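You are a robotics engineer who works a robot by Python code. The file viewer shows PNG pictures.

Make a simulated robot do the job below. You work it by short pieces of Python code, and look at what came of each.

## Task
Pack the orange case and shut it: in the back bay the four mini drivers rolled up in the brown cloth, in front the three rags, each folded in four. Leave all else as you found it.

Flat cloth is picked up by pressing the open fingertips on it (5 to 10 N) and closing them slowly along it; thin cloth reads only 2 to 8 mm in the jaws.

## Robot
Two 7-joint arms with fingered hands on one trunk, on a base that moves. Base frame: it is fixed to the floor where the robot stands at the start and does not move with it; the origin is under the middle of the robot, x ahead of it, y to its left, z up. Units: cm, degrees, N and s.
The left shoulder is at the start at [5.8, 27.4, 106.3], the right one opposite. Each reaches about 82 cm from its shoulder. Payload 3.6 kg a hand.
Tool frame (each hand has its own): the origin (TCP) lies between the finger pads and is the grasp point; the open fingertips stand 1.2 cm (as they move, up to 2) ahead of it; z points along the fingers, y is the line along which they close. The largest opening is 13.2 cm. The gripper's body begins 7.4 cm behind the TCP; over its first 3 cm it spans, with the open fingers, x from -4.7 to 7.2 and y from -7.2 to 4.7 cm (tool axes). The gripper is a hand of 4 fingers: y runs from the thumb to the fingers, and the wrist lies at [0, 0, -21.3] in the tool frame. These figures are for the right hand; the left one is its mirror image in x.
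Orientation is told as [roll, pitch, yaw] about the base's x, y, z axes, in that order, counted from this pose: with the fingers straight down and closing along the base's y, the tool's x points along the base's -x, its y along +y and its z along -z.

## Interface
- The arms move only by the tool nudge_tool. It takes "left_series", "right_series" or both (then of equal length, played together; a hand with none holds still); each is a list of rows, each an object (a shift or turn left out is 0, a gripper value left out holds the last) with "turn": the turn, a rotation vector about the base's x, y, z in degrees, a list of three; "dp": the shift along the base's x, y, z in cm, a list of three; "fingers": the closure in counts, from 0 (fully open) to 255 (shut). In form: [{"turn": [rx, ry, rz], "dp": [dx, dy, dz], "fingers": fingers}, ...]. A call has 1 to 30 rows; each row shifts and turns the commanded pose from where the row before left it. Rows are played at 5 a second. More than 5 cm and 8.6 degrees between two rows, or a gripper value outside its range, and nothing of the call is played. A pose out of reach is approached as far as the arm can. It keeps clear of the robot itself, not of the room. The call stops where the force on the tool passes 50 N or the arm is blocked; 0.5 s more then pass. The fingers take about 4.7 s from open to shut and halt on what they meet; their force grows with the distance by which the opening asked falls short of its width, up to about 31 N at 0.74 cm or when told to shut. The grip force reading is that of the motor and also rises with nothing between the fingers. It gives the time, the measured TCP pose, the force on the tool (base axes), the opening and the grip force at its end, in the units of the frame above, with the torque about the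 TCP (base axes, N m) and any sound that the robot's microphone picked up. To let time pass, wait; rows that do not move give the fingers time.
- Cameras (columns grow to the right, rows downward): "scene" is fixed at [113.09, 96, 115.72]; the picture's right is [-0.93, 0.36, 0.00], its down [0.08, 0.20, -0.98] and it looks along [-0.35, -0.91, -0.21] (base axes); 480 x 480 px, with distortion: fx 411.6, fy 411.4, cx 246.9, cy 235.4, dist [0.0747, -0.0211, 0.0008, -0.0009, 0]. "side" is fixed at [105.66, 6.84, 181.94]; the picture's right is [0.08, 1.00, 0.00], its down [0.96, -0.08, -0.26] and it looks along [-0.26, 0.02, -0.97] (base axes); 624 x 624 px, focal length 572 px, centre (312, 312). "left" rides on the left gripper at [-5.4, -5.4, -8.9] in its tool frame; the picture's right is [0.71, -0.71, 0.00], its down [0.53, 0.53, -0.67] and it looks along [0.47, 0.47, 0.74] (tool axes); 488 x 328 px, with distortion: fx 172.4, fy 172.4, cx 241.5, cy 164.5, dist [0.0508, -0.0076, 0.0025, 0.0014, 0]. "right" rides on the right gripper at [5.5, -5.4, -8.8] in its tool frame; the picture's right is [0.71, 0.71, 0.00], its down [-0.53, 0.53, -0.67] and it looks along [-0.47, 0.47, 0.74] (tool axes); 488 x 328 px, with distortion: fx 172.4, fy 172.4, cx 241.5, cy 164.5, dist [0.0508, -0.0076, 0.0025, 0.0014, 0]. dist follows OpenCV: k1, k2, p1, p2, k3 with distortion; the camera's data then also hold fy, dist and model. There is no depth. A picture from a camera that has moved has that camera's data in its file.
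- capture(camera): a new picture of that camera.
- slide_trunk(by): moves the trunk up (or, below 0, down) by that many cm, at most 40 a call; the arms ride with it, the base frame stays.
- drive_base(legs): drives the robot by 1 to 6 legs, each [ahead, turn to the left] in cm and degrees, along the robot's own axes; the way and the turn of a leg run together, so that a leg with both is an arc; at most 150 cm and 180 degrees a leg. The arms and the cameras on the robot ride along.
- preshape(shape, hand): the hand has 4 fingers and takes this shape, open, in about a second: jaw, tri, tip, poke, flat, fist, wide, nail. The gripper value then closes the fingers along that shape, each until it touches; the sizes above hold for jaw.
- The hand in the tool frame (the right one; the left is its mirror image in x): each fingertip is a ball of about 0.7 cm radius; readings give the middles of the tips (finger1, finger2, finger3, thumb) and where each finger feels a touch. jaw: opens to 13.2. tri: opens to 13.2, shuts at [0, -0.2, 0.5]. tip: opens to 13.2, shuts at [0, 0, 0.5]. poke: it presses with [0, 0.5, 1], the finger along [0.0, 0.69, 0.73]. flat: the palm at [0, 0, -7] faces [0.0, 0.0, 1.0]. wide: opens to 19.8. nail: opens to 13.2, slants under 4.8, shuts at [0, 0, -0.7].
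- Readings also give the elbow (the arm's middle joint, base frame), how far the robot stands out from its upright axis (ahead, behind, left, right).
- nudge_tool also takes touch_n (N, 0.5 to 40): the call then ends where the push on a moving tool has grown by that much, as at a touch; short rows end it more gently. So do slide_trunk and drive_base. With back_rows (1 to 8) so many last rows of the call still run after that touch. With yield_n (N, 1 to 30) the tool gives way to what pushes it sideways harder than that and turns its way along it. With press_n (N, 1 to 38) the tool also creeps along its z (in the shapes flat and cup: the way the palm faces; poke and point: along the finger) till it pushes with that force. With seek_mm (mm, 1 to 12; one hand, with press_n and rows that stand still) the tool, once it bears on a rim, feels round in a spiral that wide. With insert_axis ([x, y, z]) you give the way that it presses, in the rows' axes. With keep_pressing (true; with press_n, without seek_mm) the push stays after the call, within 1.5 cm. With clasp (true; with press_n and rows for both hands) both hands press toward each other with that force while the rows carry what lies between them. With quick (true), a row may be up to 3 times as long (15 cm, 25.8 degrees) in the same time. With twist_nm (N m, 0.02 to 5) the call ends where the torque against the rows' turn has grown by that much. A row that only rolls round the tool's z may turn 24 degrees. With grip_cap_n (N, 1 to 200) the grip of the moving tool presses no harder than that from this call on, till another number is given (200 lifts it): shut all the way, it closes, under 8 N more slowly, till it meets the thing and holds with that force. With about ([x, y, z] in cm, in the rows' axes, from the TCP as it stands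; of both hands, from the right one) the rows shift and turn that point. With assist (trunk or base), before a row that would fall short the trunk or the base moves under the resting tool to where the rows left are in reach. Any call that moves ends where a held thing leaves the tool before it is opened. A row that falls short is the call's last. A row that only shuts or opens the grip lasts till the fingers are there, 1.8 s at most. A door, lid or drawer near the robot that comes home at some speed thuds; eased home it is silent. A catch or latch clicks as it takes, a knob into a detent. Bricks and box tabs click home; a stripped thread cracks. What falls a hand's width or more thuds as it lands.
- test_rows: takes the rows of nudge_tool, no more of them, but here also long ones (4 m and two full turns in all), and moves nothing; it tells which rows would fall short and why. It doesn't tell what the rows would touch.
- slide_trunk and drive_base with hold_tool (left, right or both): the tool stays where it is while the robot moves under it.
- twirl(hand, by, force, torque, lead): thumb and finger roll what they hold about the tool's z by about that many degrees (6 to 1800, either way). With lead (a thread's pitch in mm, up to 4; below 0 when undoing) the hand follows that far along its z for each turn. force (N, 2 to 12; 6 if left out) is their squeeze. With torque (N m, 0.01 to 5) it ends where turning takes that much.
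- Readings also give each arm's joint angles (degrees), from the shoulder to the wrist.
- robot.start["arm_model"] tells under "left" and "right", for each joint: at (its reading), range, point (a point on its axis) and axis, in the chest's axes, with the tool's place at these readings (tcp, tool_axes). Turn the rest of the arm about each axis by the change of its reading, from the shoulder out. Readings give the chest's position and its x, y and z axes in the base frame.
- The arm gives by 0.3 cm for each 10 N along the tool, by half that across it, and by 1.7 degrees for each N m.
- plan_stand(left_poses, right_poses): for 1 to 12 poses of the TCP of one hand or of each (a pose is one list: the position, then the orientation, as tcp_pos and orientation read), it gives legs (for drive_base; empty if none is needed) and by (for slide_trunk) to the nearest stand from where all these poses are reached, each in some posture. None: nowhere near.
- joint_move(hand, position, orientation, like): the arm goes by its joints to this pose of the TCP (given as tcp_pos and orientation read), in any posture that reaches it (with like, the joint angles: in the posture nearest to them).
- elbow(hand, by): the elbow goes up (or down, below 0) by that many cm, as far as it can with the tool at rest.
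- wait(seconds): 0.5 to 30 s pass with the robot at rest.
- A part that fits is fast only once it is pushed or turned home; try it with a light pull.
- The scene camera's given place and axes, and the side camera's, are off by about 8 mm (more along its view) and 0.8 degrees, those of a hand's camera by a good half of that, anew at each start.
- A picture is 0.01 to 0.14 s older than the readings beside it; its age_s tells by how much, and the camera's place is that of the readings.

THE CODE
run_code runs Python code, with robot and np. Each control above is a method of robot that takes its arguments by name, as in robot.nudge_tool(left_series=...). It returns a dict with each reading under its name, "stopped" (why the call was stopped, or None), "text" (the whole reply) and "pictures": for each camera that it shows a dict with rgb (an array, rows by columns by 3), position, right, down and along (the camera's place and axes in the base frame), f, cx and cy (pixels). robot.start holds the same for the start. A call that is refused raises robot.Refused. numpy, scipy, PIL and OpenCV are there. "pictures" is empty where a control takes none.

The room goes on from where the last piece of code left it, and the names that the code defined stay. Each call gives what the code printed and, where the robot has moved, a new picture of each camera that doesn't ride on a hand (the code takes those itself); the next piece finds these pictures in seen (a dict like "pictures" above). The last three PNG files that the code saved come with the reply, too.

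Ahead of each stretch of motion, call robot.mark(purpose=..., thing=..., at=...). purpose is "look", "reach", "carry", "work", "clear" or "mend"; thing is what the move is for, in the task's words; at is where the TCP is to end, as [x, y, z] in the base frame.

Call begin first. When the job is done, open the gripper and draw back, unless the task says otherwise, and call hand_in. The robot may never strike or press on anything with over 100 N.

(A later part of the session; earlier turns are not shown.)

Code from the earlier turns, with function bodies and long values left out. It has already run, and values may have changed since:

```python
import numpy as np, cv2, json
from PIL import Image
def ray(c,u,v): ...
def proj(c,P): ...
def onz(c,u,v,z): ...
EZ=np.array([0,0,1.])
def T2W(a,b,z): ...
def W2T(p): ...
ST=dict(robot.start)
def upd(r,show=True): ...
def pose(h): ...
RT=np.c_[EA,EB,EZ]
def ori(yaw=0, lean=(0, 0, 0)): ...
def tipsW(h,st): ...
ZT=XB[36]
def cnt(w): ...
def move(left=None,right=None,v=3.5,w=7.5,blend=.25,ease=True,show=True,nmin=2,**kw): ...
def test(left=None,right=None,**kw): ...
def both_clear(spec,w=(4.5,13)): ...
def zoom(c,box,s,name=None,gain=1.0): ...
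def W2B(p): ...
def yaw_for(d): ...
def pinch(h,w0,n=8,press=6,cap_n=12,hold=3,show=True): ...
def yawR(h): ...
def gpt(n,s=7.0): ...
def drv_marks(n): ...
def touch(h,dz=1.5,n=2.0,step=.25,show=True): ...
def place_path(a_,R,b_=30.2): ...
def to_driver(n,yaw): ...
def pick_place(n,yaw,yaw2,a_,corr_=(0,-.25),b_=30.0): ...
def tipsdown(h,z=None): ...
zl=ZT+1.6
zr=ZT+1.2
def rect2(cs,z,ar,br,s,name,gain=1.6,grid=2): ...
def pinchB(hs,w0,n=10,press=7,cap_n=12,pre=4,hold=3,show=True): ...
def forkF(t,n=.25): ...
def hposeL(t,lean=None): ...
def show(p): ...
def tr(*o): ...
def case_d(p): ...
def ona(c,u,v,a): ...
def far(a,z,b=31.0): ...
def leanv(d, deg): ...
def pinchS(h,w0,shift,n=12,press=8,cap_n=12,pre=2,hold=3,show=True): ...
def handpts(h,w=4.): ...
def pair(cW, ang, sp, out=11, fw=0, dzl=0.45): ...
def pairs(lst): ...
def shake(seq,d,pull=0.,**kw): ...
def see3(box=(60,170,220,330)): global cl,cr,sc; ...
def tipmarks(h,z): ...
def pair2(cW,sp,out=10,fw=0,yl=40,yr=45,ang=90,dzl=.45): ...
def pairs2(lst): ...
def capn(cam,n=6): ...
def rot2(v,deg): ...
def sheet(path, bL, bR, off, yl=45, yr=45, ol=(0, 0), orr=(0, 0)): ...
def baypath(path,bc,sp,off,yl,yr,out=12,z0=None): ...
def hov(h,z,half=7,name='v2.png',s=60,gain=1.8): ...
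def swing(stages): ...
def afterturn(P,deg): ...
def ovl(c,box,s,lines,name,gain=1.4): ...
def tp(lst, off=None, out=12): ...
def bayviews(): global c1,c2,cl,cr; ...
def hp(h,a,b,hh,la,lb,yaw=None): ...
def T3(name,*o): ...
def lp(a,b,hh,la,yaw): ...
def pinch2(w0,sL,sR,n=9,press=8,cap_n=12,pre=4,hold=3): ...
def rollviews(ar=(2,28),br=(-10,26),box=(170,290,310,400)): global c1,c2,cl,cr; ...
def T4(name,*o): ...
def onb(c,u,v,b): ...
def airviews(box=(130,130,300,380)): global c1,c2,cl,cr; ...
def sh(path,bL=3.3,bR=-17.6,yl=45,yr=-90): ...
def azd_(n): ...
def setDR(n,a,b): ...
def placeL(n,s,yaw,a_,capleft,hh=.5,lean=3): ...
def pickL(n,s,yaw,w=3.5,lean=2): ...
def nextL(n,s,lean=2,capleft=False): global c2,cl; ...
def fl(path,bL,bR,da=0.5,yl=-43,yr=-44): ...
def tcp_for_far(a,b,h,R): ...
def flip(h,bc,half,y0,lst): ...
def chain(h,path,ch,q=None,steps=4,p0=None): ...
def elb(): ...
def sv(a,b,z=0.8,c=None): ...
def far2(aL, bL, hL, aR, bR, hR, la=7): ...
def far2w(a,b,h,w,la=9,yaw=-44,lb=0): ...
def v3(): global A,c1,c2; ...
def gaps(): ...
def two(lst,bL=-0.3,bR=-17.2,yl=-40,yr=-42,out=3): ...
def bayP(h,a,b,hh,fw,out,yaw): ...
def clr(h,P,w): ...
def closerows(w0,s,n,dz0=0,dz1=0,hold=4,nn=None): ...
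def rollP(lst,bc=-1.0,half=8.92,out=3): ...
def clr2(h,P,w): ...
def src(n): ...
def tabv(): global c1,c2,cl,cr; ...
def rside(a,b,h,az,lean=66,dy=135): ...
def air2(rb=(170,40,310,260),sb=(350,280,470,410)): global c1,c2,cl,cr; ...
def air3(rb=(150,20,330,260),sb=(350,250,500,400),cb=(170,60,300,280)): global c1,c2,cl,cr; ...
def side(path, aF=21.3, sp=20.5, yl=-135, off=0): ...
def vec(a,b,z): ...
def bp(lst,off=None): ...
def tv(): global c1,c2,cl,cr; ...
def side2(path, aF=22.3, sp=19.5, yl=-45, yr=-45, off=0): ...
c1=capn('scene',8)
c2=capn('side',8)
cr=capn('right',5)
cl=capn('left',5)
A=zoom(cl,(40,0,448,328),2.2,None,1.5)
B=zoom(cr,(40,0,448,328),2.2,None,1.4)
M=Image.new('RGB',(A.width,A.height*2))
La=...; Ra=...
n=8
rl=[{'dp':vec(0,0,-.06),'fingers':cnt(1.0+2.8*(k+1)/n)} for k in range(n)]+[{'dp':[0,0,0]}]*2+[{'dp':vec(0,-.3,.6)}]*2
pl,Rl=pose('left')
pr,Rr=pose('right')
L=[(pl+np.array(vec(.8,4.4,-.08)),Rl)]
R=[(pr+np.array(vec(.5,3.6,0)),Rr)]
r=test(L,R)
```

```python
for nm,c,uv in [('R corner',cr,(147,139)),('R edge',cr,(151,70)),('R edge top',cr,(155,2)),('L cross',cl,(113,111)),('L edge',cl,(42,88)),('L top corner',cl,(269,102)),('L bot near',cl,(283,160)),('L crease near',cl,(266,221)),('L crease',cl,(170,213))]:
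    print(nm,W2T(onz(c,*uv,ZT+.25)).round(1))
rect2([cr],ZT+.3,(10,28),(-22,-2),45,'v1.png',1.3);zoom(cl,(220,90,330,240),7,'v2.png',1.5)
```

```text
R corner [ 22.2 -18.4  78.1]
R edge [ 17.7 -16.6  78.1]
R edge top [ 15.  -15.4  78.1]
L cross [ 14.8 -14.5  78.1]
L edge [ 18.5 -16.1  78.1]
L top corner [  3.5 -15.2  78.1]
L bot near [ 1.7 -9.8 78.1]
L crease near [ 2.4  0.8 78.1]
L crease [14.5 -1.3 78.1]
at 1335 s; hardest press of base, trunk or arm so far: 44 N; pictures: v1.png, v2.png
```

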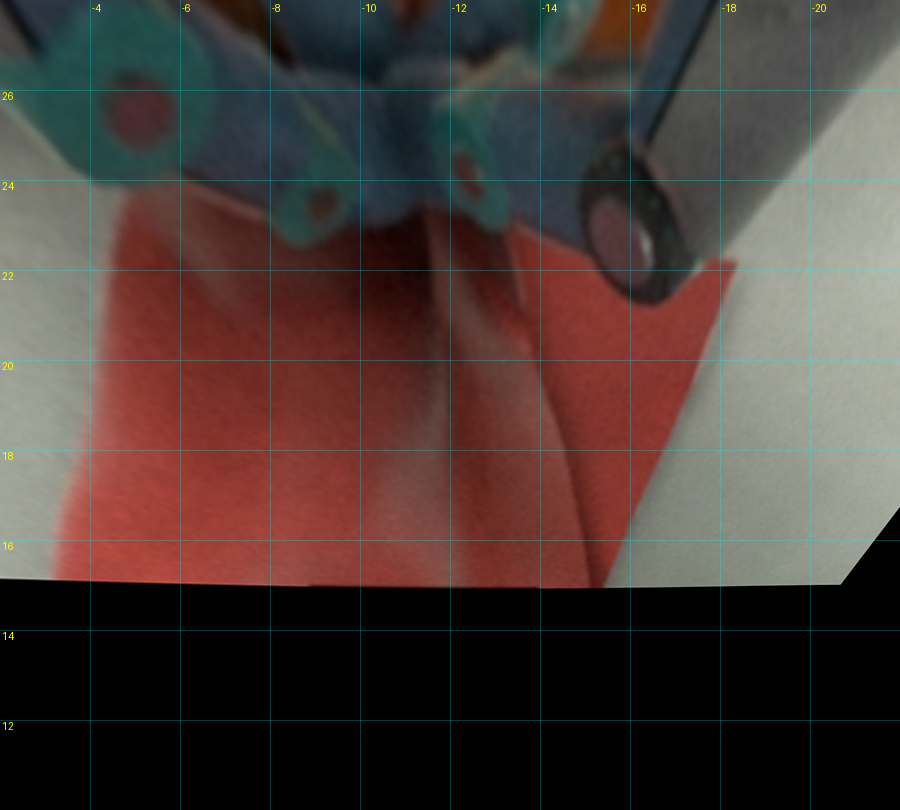

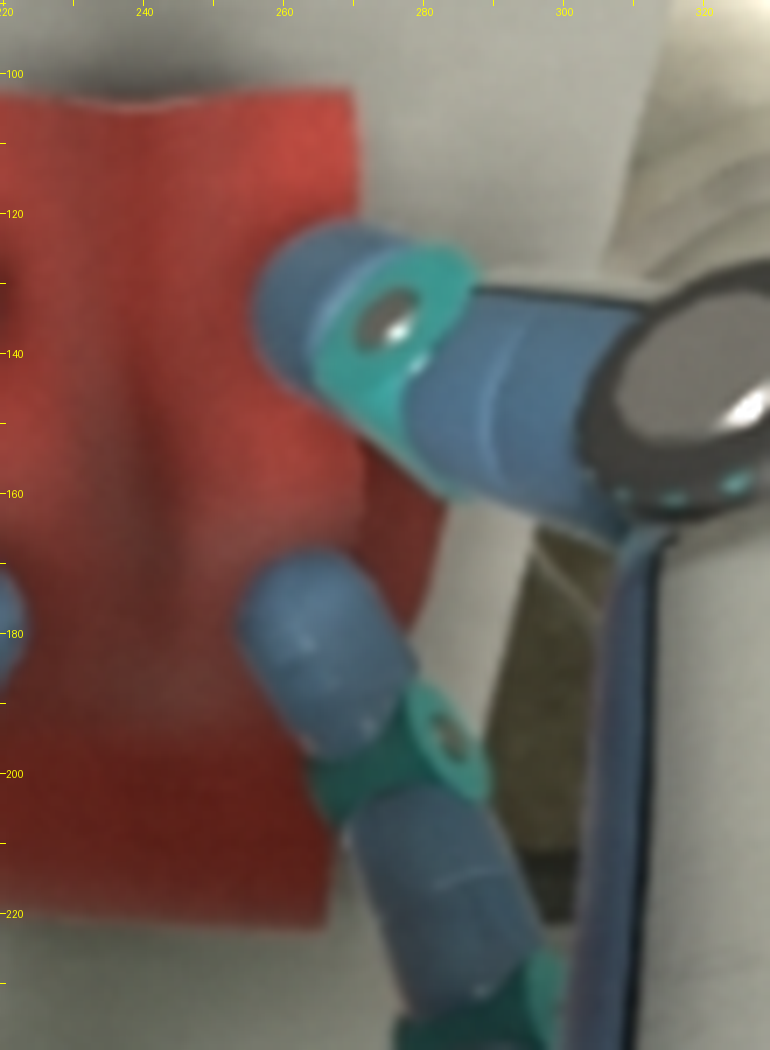

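```python
Rl=ori(-52,leanv((0,1),1))
L=[(T2W(5.45,-14.05,zl+1.0),Rl)]
r=test([(T2W(5.45,-14.05,zl-.3),Rl)])
if 'every row' in r['text']:
    robot.mark(purpose='reach',thing='red rag, pinch near corner',at=T2W(5.45,-14.05,zl).round(1).tolist())
    move(left=L,v=1.2,show=False)
    touch('left',2.0,2.0)
    pinchS('left',3.85,(0,0),n=12,cap_n=13,press=8,pre=4);gaps()
    La,Ra=side2([(-13.3,2.5,60,(2,5),(-4,-20)),(-12,7,90,(5,10),(-3,-20))],aF=21.7,sp=16.6)
    Ra[0]=(Ra[0][0]+EZ*1.7,Ra[0][1])
    robot.mark(purpose='work',thing='red rag, spread between both hands',at=La[-1][0].round(1).tolist())
    move(La,Ra,v=1.4,w=4);gaps();tv()
```

```text
2 rows: every row is in reach
left fingertips at the last pose, as now bent (base frame): [[88.6, -0.3, 78.7], [88.4, 3.3, 78.6], [84.8, 3.3, 78.6], [84.9, -0.4, 78.7]]
t=1337.7 stopped=stopped in row 5 (left hand): the force on the tool changed by as much as was asked; the commanded pose now lies on the row's line, as far along as the tool got
 l: T[5.44, -14.02, 79.68] o[-0.6, -0.9, -42.6] F[0.8, 0.5, 3.4] open 3.86 g 0.0 q[77, -4, -84, 85, -110, 82, -22]
 r: T[21.88, -12.7, 82.26] o[20.0, 10.7, -33.9] F[-0.2, 0.4, 0.0] open 1.2 g 12.9 q[56, 37, -61, 100, 73, -72, 6]
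  stopped in row 5 (left hand): the force on the tool changed by as much as was asked; the commanded pose now lies on the row's line, as far along as the tool got
elbows [ 17.2  12.4 105.6] [ -0.3 -41.6 102. ]
t=1342.8 stopped=None
 l: T[5.39, -14.1, 79.27] o[-0.8, -1.0, -43.1] F[1.1, 0.5, 8.1] open 1.7 g 13.3 q[77, -4, -84, 84, -110, 82, -22]
 r: T[21.86, -12.69, 82.27] o[20.0, 10.7, -33.9] F[-0.6, 0.3, -0.1] open 1.2 g 12.8 q[56, 37, -61, 100, 73, -72, 6]
  left_mean force: [1.2, 0.53, 6.93]
  right_mean force: [-0.62, 0.25, -0.1]
elbows [ 17.1  12.4 105.4] [ -0.3 -41.6 102. ]
left opposite tips 1.68 1.8 open 1.7
right opposite tips 1.7 1.24 open 1.2
t=1344.8 stopped=None
 l: T[5.2, -11.92, 86.24] o[-10.5, -3.3, -35.3] F[0.7, 0.1, 2.1] open 1.68 g 13.2 q[77, 7, -76, 103, -108, 82, -10]
 r: T[21.65, -12.03, 86.03] o[16.8, 11.9, -34.2] F[-0.3, 0.4, -0.1] open 1.2 g 12.9 q[60, 36, -59, 100, 78, -78, 9]
elbows [ 20.8  17.1 107. ] [  1.3 -41.  104.1]
left opposite tips 1.68 1.94 open 1.68
right opposite tips 1.7 1.24 open 1.2
at 1345 s; hardest press of base, trunk or arm so far: 44 N; pictures: scene, side, v1.png, v3.png, v2.png
```

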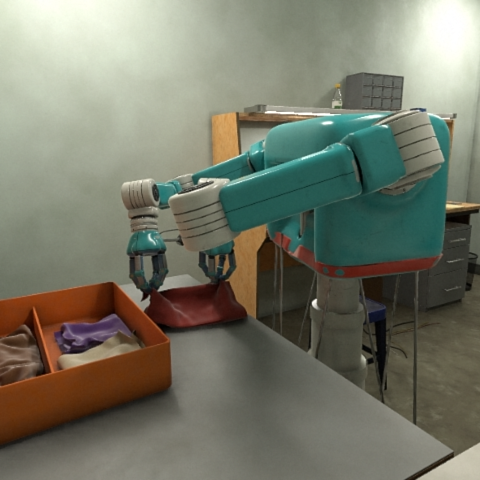

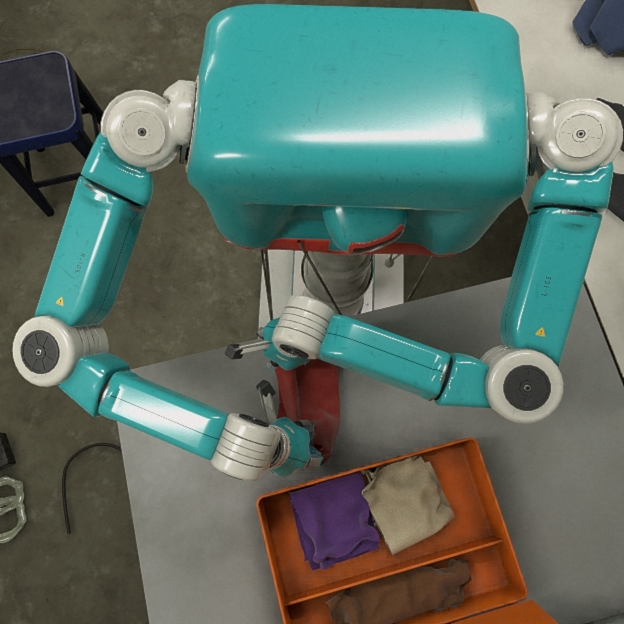

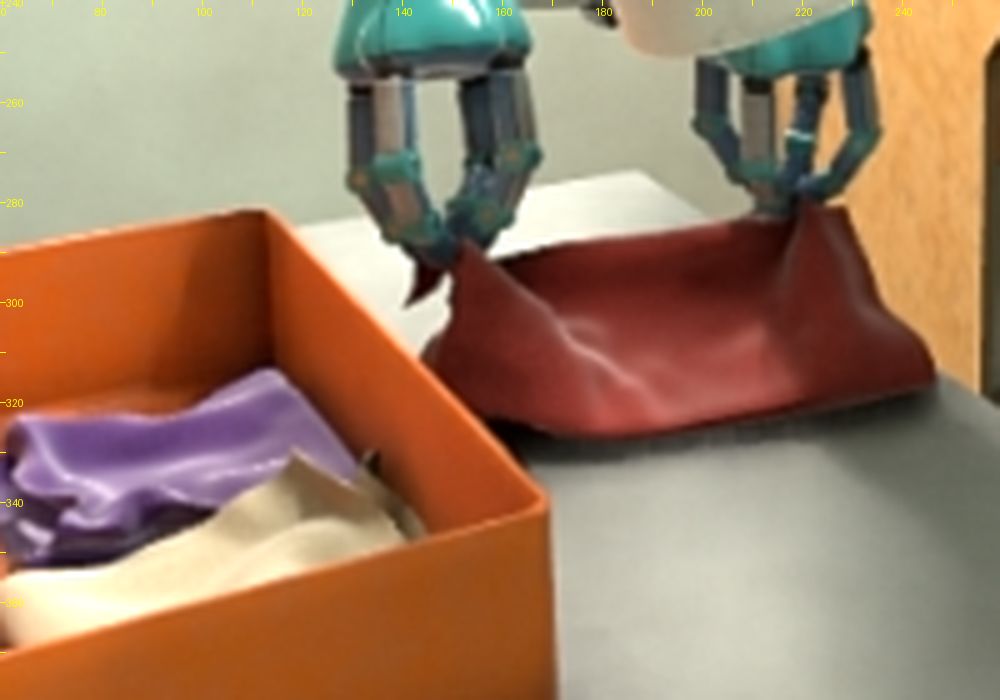

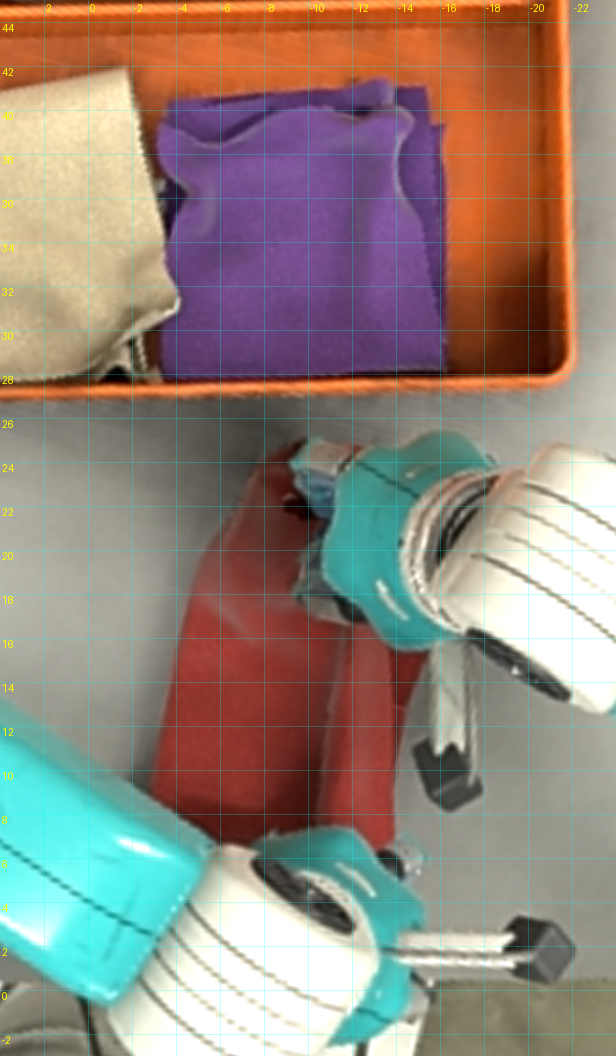

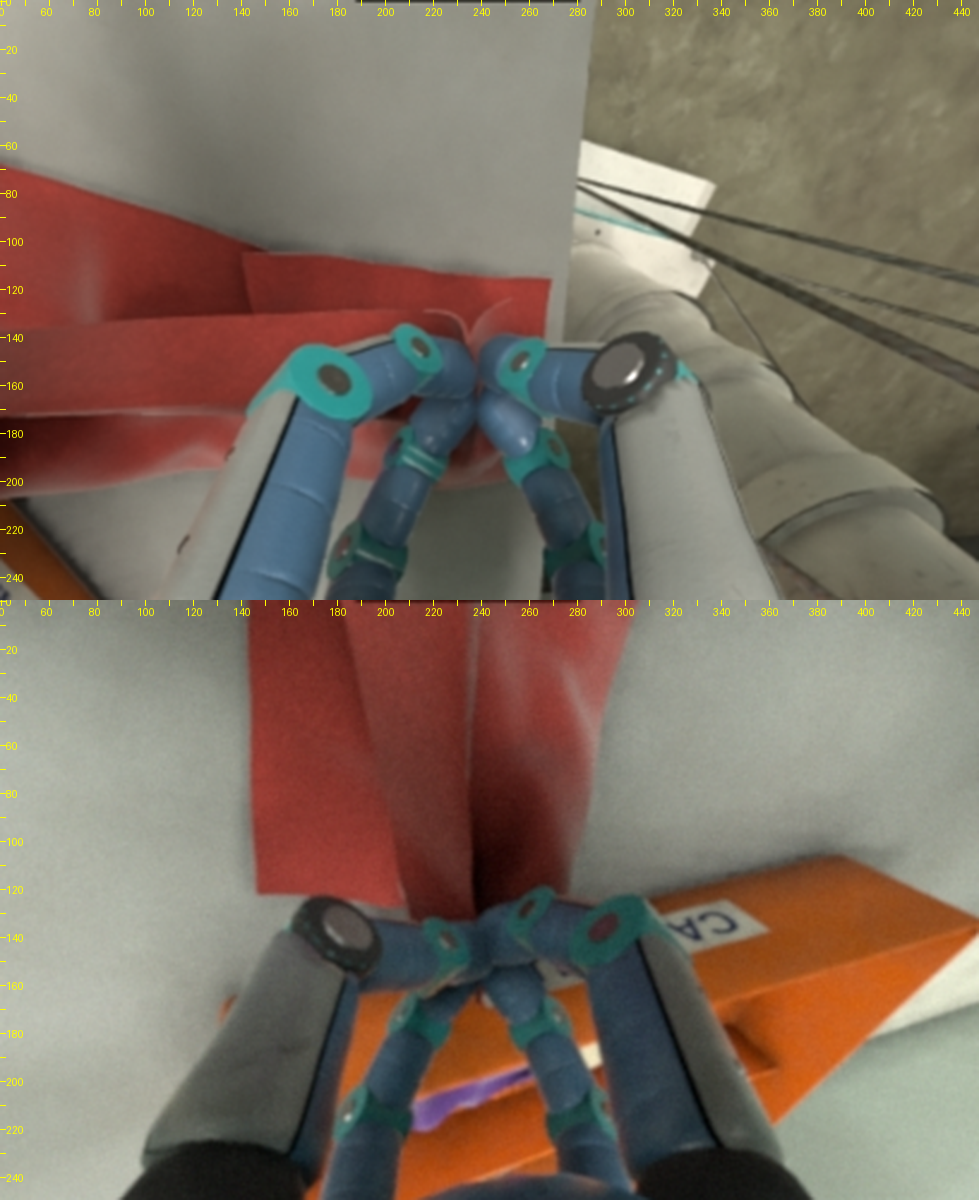

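```python
La,Ra=side2([(-12,16,90,(8,16),(-2,-20)),(-14,25,90,(10,20),(-2,-20))],aF=21.2,sp=16.9)
r=test(La,Ra)
if 'every row' in r['text']:
    robot.mark(purpose='work',thing='red rag, spread between both hands',at=La[-1][0].round(1).tolist())
    move(La,Ra,v=1.8,w=5);gaps()
    c1=capn('scene',8);c2=capn('side',8);cr=capn('right',5);cl=capn('left',5)
    zoom(c1,(110,170,280,350),6,'v1.png',1.8);zoom(c2,(190,290,370,490),5,'v3.png',1.7)
    A=zoom(cl,(40,0,448,328),2.2,None,1.5);B=zoom(cr,(40,0,448,328),2.2,None,1.4);M=Image.new('RGB',(A.width,A.height*2));M.paste(A,(0,0));M.paste(B,(0,A.height));M.save('v2.png')
```

```text
8 rows: every row is in reach
left fingertips at the last pose, as now bent (base frame): [[86.1, 0.8, 104.4], [85.9, 1.9, 104.0], [84.7, 1.8, 104.2], [84.8, 0.4, 104.6]]
right fingertips at the last pose, as now bent (base frame): [[101.5, 4.6, 104.0], [102.8, 4.9, 104.1], [102.9, 3.6, 103.6], [102.0, 3.8, 104.0]]
t=1347.8 stopped=None
 l: T[4.3, -13.98, 104.47] o[-21.0, -6.9, -34.8] F[0.8, 0.1, 1.6] open 1.68 g 12.9 q[89, 11, -55, 106, -94, 87, -8]
 r: T[21.27, -13.99, 104.05] o[15.7, 12.8, -34.0] F[-0.4, 0.4, -0.2] open 1.2 g 12.8 q[76, 42, -47, 102, 97, -94, 14]
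elbows [ 22.1  16.5 115. ] [  3.4 -42.1 113.6]
left opposite tips 1.68 1.94 open 1.68
right opposite tips 1.7 1.24 open 1.2
at 1349 s; hardest press of base, trunk or arm so far: 44 N; pictures: scene, side, v1.png, v3.png, v2.png
```

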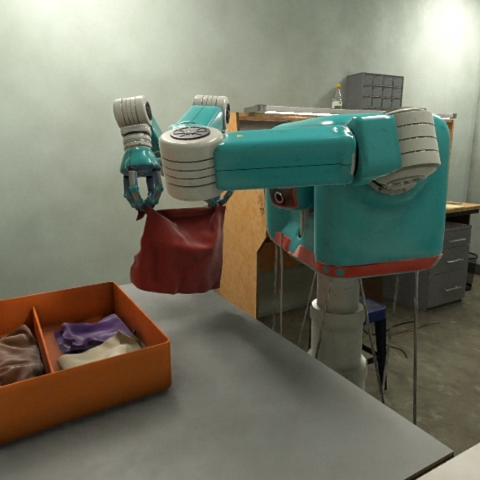

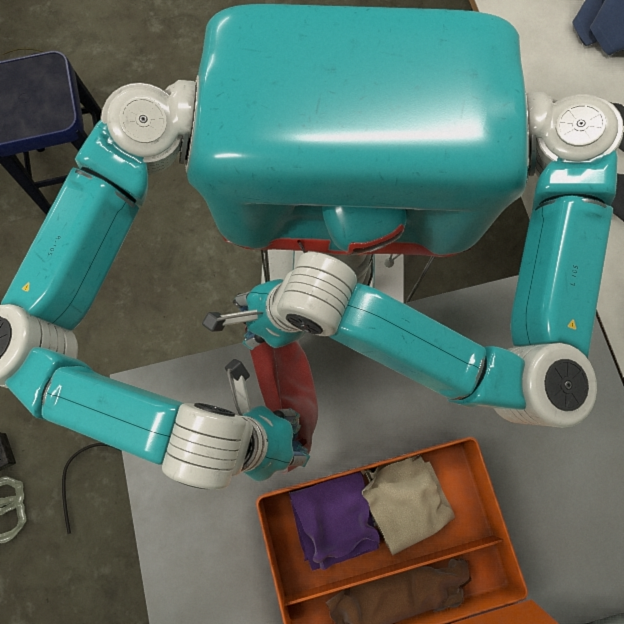

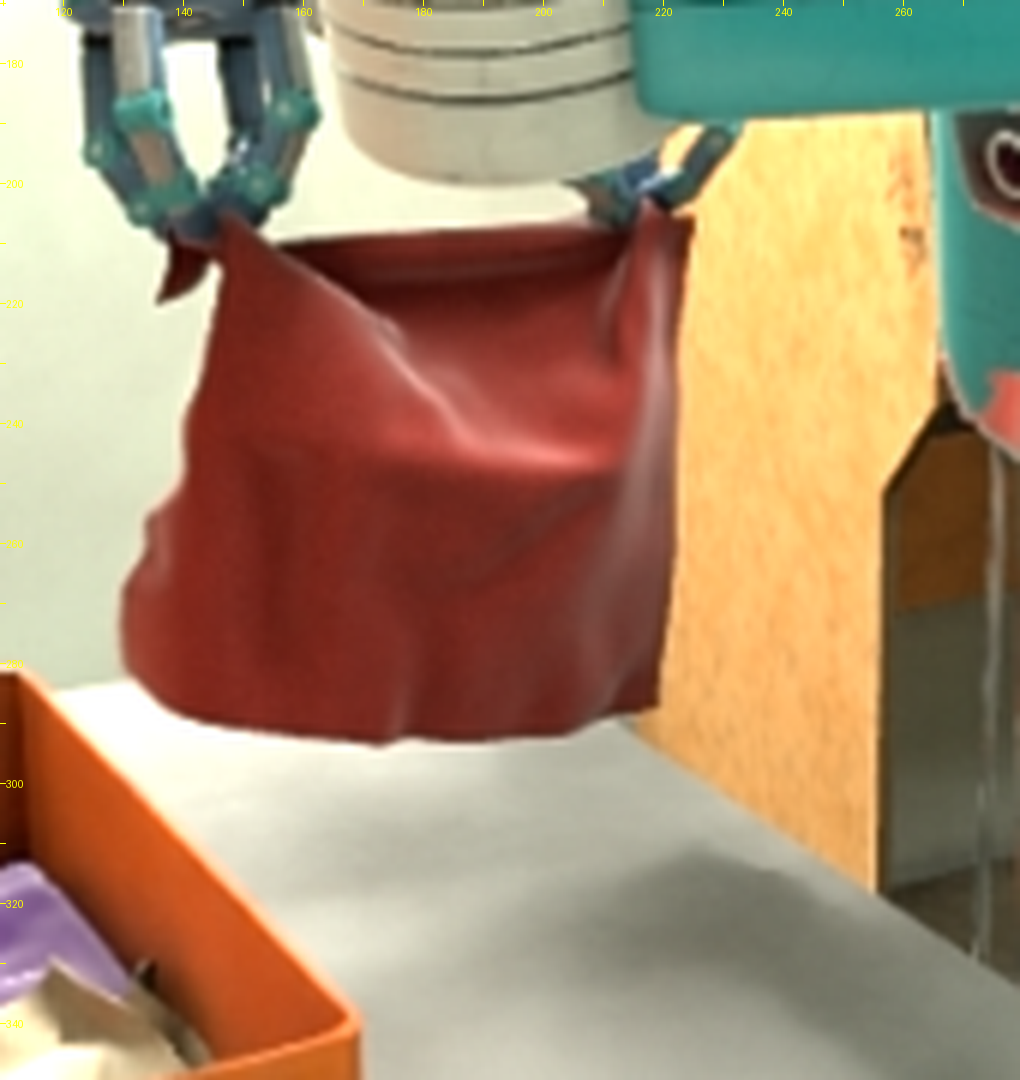

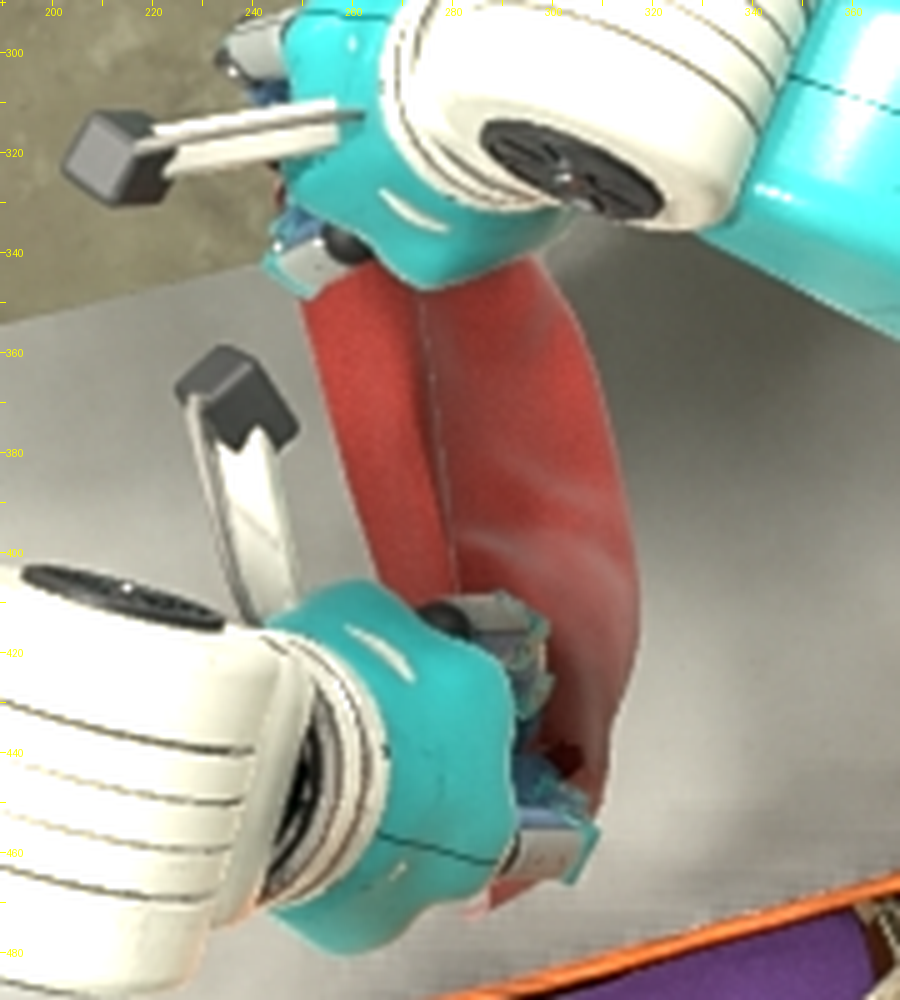

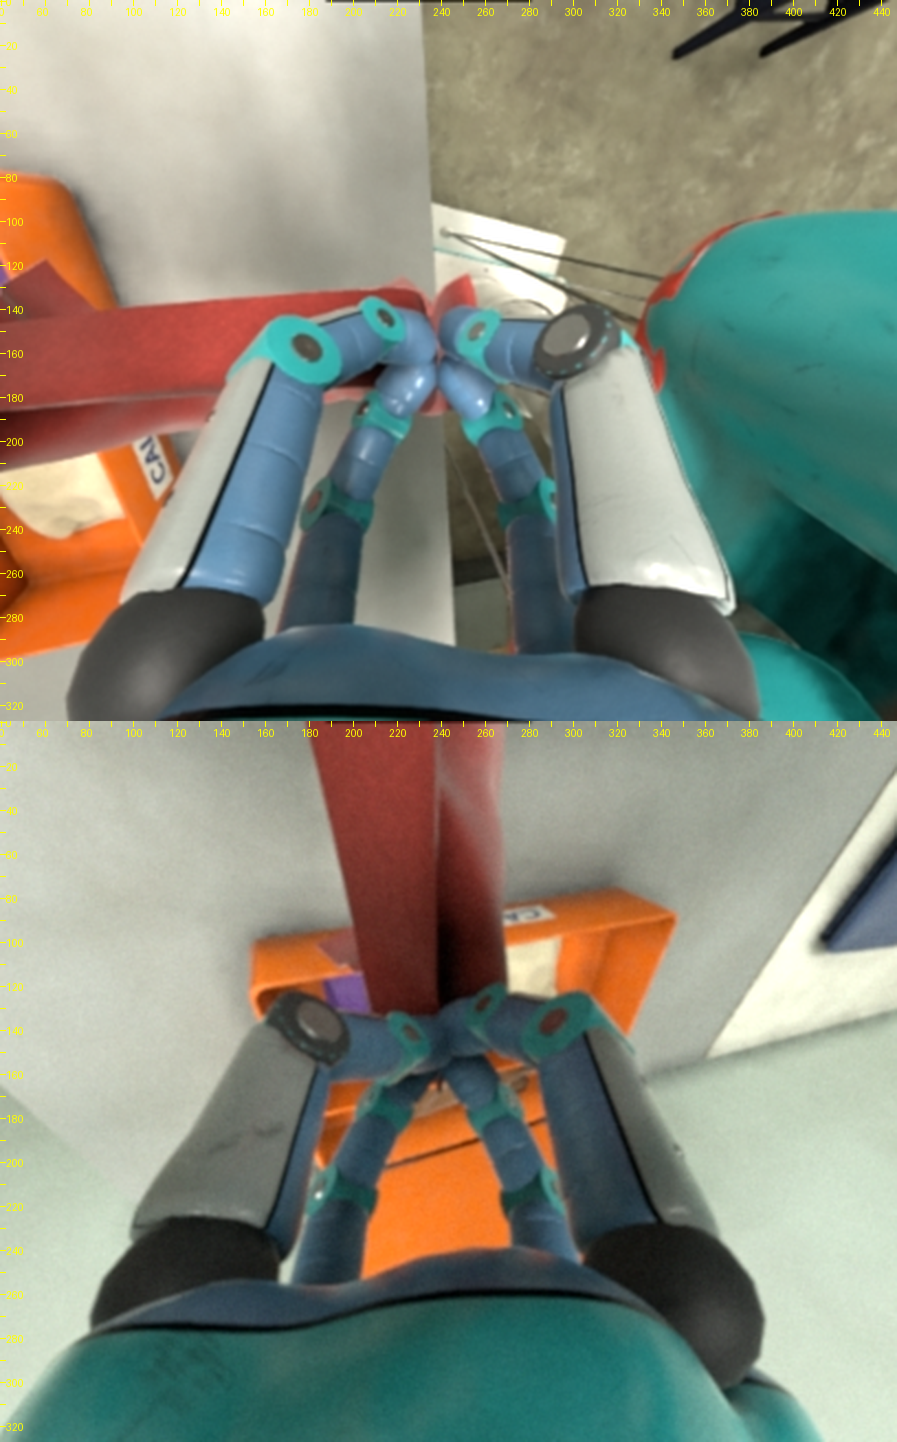

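```python
T4('far bottom',(cl,61,118),(cr,185,102));P=T4('far bottom',(cl,61,118),(cr,185,102),(c2,284,472));print(proj(c1,P))
for b in (-10,-12,-14):
  for uv in [(219,287),(172,293),(136,287),(185,247),(136,220),(225,206)]:
    o,d=ray(c1,*uv);oT=W2T(o);dT=RT.T@d;print(uv,(oT+dT*(b-oT[1])/dT[1]-[0,0,ZT]).round(1),end=' | ')
  print()
for h in('left','right'):
    t=tipsW(h,ST);print(h,(W2T(t.mean(0))-[0,0,ZT]).round(1),proj(c1,t.mean(0)))
zoom(cr,(150,60,330,200),6,'v2.png',1.5)
```

```text
far bottom [ 23.6 -16.1  11.6] [0.08, 0.08]
far bottom [ 24.7 -16.    9.7] [0.19, 0.3, 0.13]
[[130.73433997 278.61378693]]
(219, 287) [  5.6 -10.    6.1] | (172, 293) [ 17.3 -10.    6.8] | (136, 287) [ 25.1 -10.    9.6] | (185, 247) [ 13.8 -10.   17. ] | (136, 220) [ 24.3 -10.   24. ] | (225, 206) [  3.7 -10.   25.5] | 
(219, 287) [  4.6 -12.    5.4] | (172, 293) [ 16.6 -12.    6. ] | (136, 287) [ 24.6 -12.    8.9] | (185, 247) [ 13.1 -12.   16.4] | (136, 220) [ 23.8 -12.   23.6] | (225, 206) [  2.7 -12.   25.2] | 
(219, 287) [  3.6 -14.    4.6] | (172, 293) [ 15.9 -14.    5.3] | (136, 287) [ 24.1 -14.    8.2] | (185, 247) [ 12.3 -14.   15.9] | (136, 220) [ 23.3 -14.   23.3] | (225, 206) [  1.7 -14.   24.9] | 
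left [  4.2 -14.1  26.4] [[215.31631948 200.23485163]]
right [ 21.4 -13.8  26. ] [[144.14488018 207.20687764]]
at 1349 s; hardest press of base, trunk or arm so far: 44 N; pictures: v2.png
```

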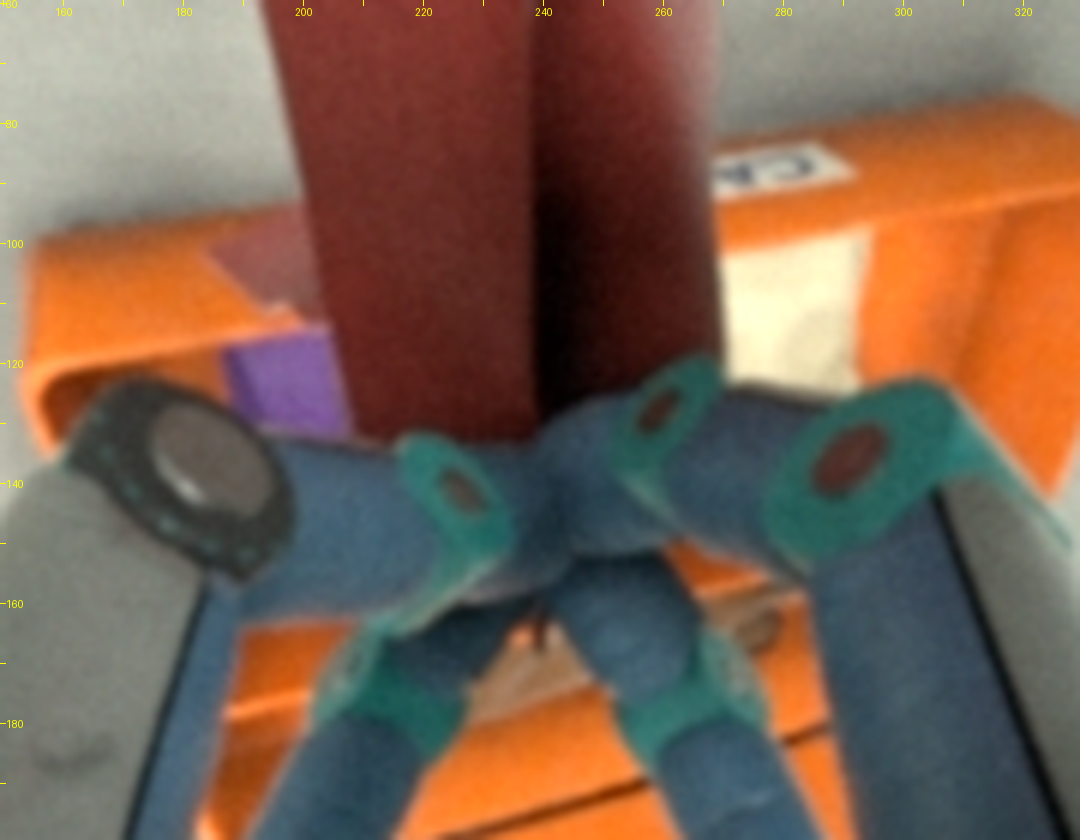

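```python
La,Ra=side2([(-4,23.5,90,(14,20),(0,-18)),(3,21,90,(19,20),(2,-16)),(2.3,17,95,(18,20),(0,-16)),(-3,13,115,(14,16),(-2,-16)),(-9,7,135,(8,10),(-4,-14)),(-12.6,2.6,160,(3,7),(-4,-8)),(-13.3,.8,180,(1,6),(-3,-3))],aF=21.2,sp=16.6,off=1.0)
La[-1]=(T2W(4.3,-14.2,zl+1.0),La[-1][1]);Ra[-1]=(T2W(21.0,-12.8,zr+.8),Ra[-1][1])
print([round(np.linalg.norm(l[0]-r[0]),1) for l,r in zip(La,Ra)])
both_clear({'left':La,'right':Ra},(1.5,1.5));r=test(La,Ra)
if 'every row' in r['text']:
    robot.mark(purpose='mend',thing='red rag, spread it on the table',at=Ra[-1][0].round(1).tolist())
    move(La,Ra,v=1.7,w=5);gaps();tv();rect2([c2],ZT+.6,(-3,28),(-20,12),28,'v3.png',1.6)
```

```text
[np.float64(16.8), np.float64(16.8), np.float64(16.8), np.float64(16.8), np.float64(16.8), np.float64(16.7), np.float64(16.8)]
min hands, caseL, caseR, tableL, tableR [ 0.4 18.5  2.8  1.3  0.7]
16 rows: every row is in reach
left fingertips at the last pose, as now bent (base frame): [[86.2, 0.6, 80.3], [86.0, 1.7, 80.2], [84.8, 1.6, 80.2], [84.9, 0.2, 80.3]]
right fingertips at the last pose, as now bent (base frame): [[101.1, 5.6, 79.6], [102.4, 6.0, 79.7], [102.5, 4.6, 79.6], [101.6, 4.9, 79.9]]
t=1355.0 stopped=None
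 l: T[4.3, -14.24, 80.43] o[-5.3, -3.7, -35.7] F[0.5, 0.4, 2.0] open 1.68 g 13.4 q[72, -2, -80, 91, -116, 83, -13]
 r: T[20.94, -12.82, 79.9] o[4.3, -0.2, -35.9] F[-0.1, 0.5, -0.1] open 1.2 g 12.9 q[66, 30, -74, 97, 68, -81, 18]
elbows [ 17.4  14.1 103.4] [  4.  -37.9 104.9]
left opposite tips 1.68 1.94 open 1.68
right opposite tips 1.7 1.24 open 1.2
at 1355 s; hardest press of base, trunk or arm so far: 44 N; pictures: scene, side, v1.png, v2.png, v3.png
```

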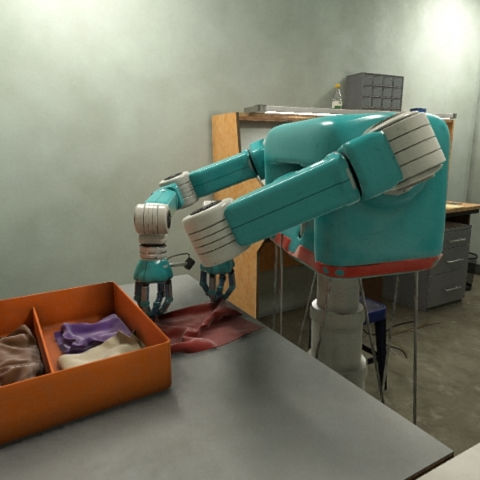

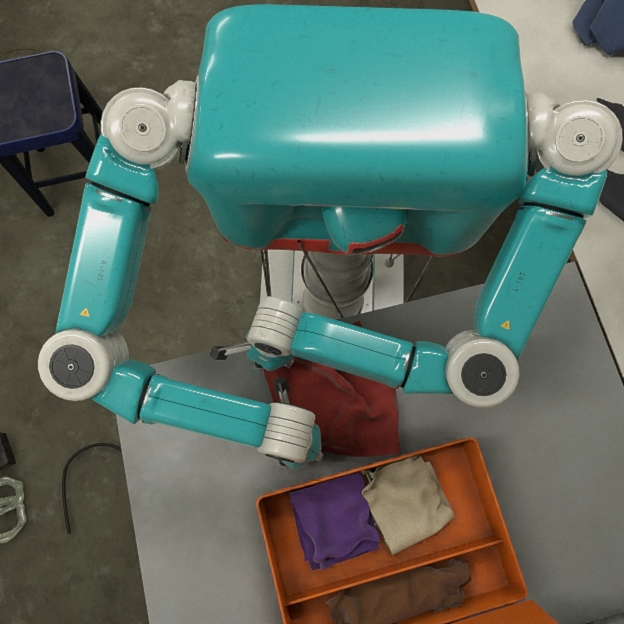

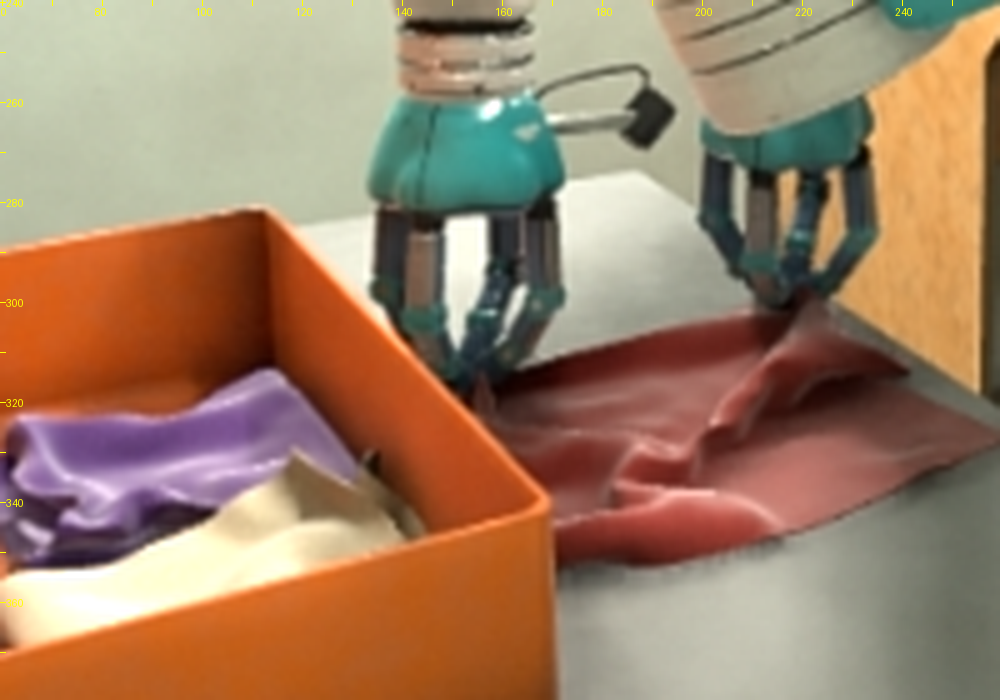

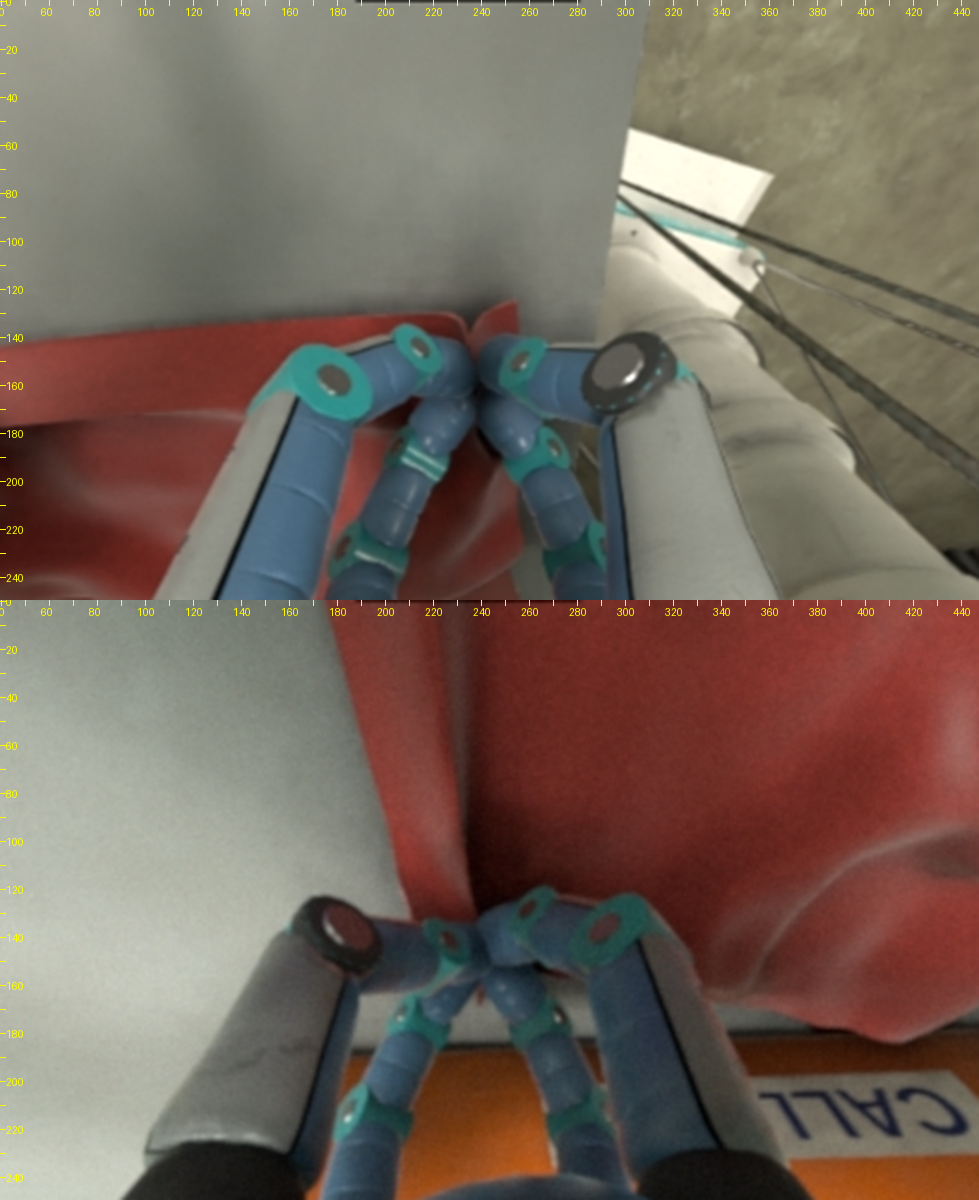

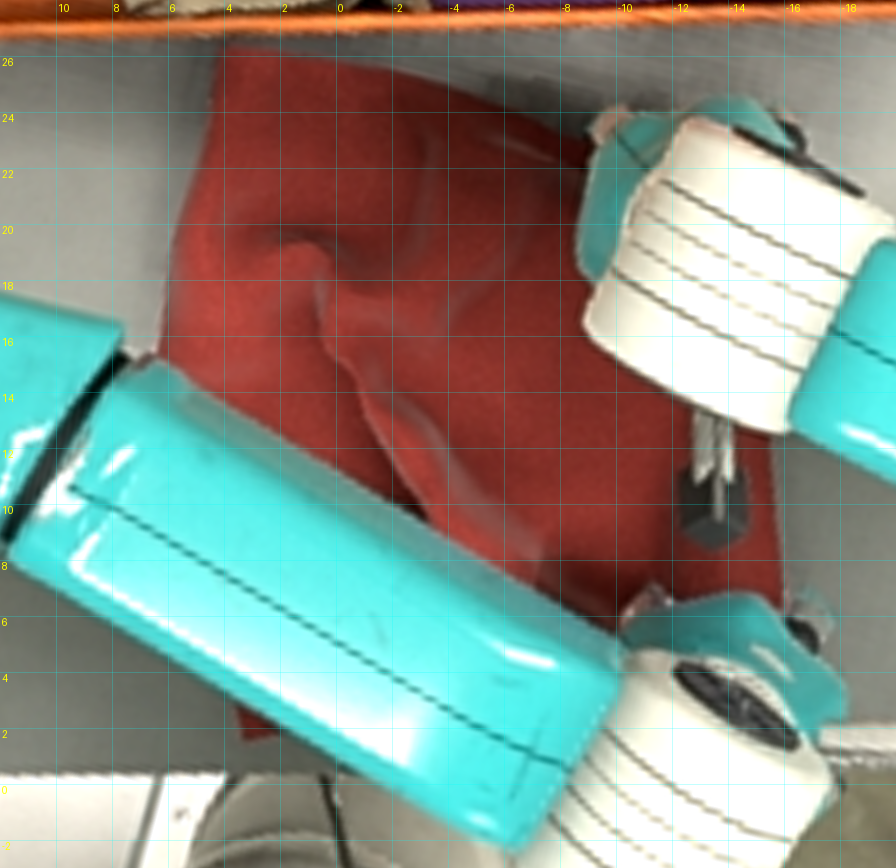

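```python
robot.mark(purpose='mend',thing='red rag, take the far corner anew',at=T2W(21,-15,zr+3.5).round(1).tolist())
n=10
rr=[{'dp':vec(.03,-.08,-.04),'fingers':cnt(.5+3.8*(k+1)/n)} for k in range(n)]+[{'dp':vec(.1,-.5,0)}]*3+[{'dp':vec(0,-.1,.8)}]*4+[{'dp':[0,0,0]}]
upd(robot.nudge_tool(right_series=rr))
cr=capn('right',5);cl=capn('left',5);c2=capn('side',6)
zoom(cr,(120,0,420,240),3.5,'v2.png',1.2);rect2([cr],ZT+.4,(12,28),(-21,-2),50,'v1.png',1.3)
```

```text
t=1360.4 stopped=None
 l: T[4.33, -14.19, 80.43] o[-5.3, -3.7, -35.7] F[0.6, 0.4, 2.1] open 1.68 g 13.0 q[71, -2, -80, 91, -117, 84, -14]
 r: T[21.58, -15.45, 82.71] o[4.3, -0.1, -36.0] F[-0.1, 0.6, -0.4] open 4.16 g 0.0 q[68, 35, -72, 99, 72, -82, 15]
elbows [ 17.3  14.3 103.1] [  3.4 -39.8 107. ]
at 1360 s; hardest press of base, trunk or arm so far: 44 N; pictures: scene, side, v2.png, v1.png
```

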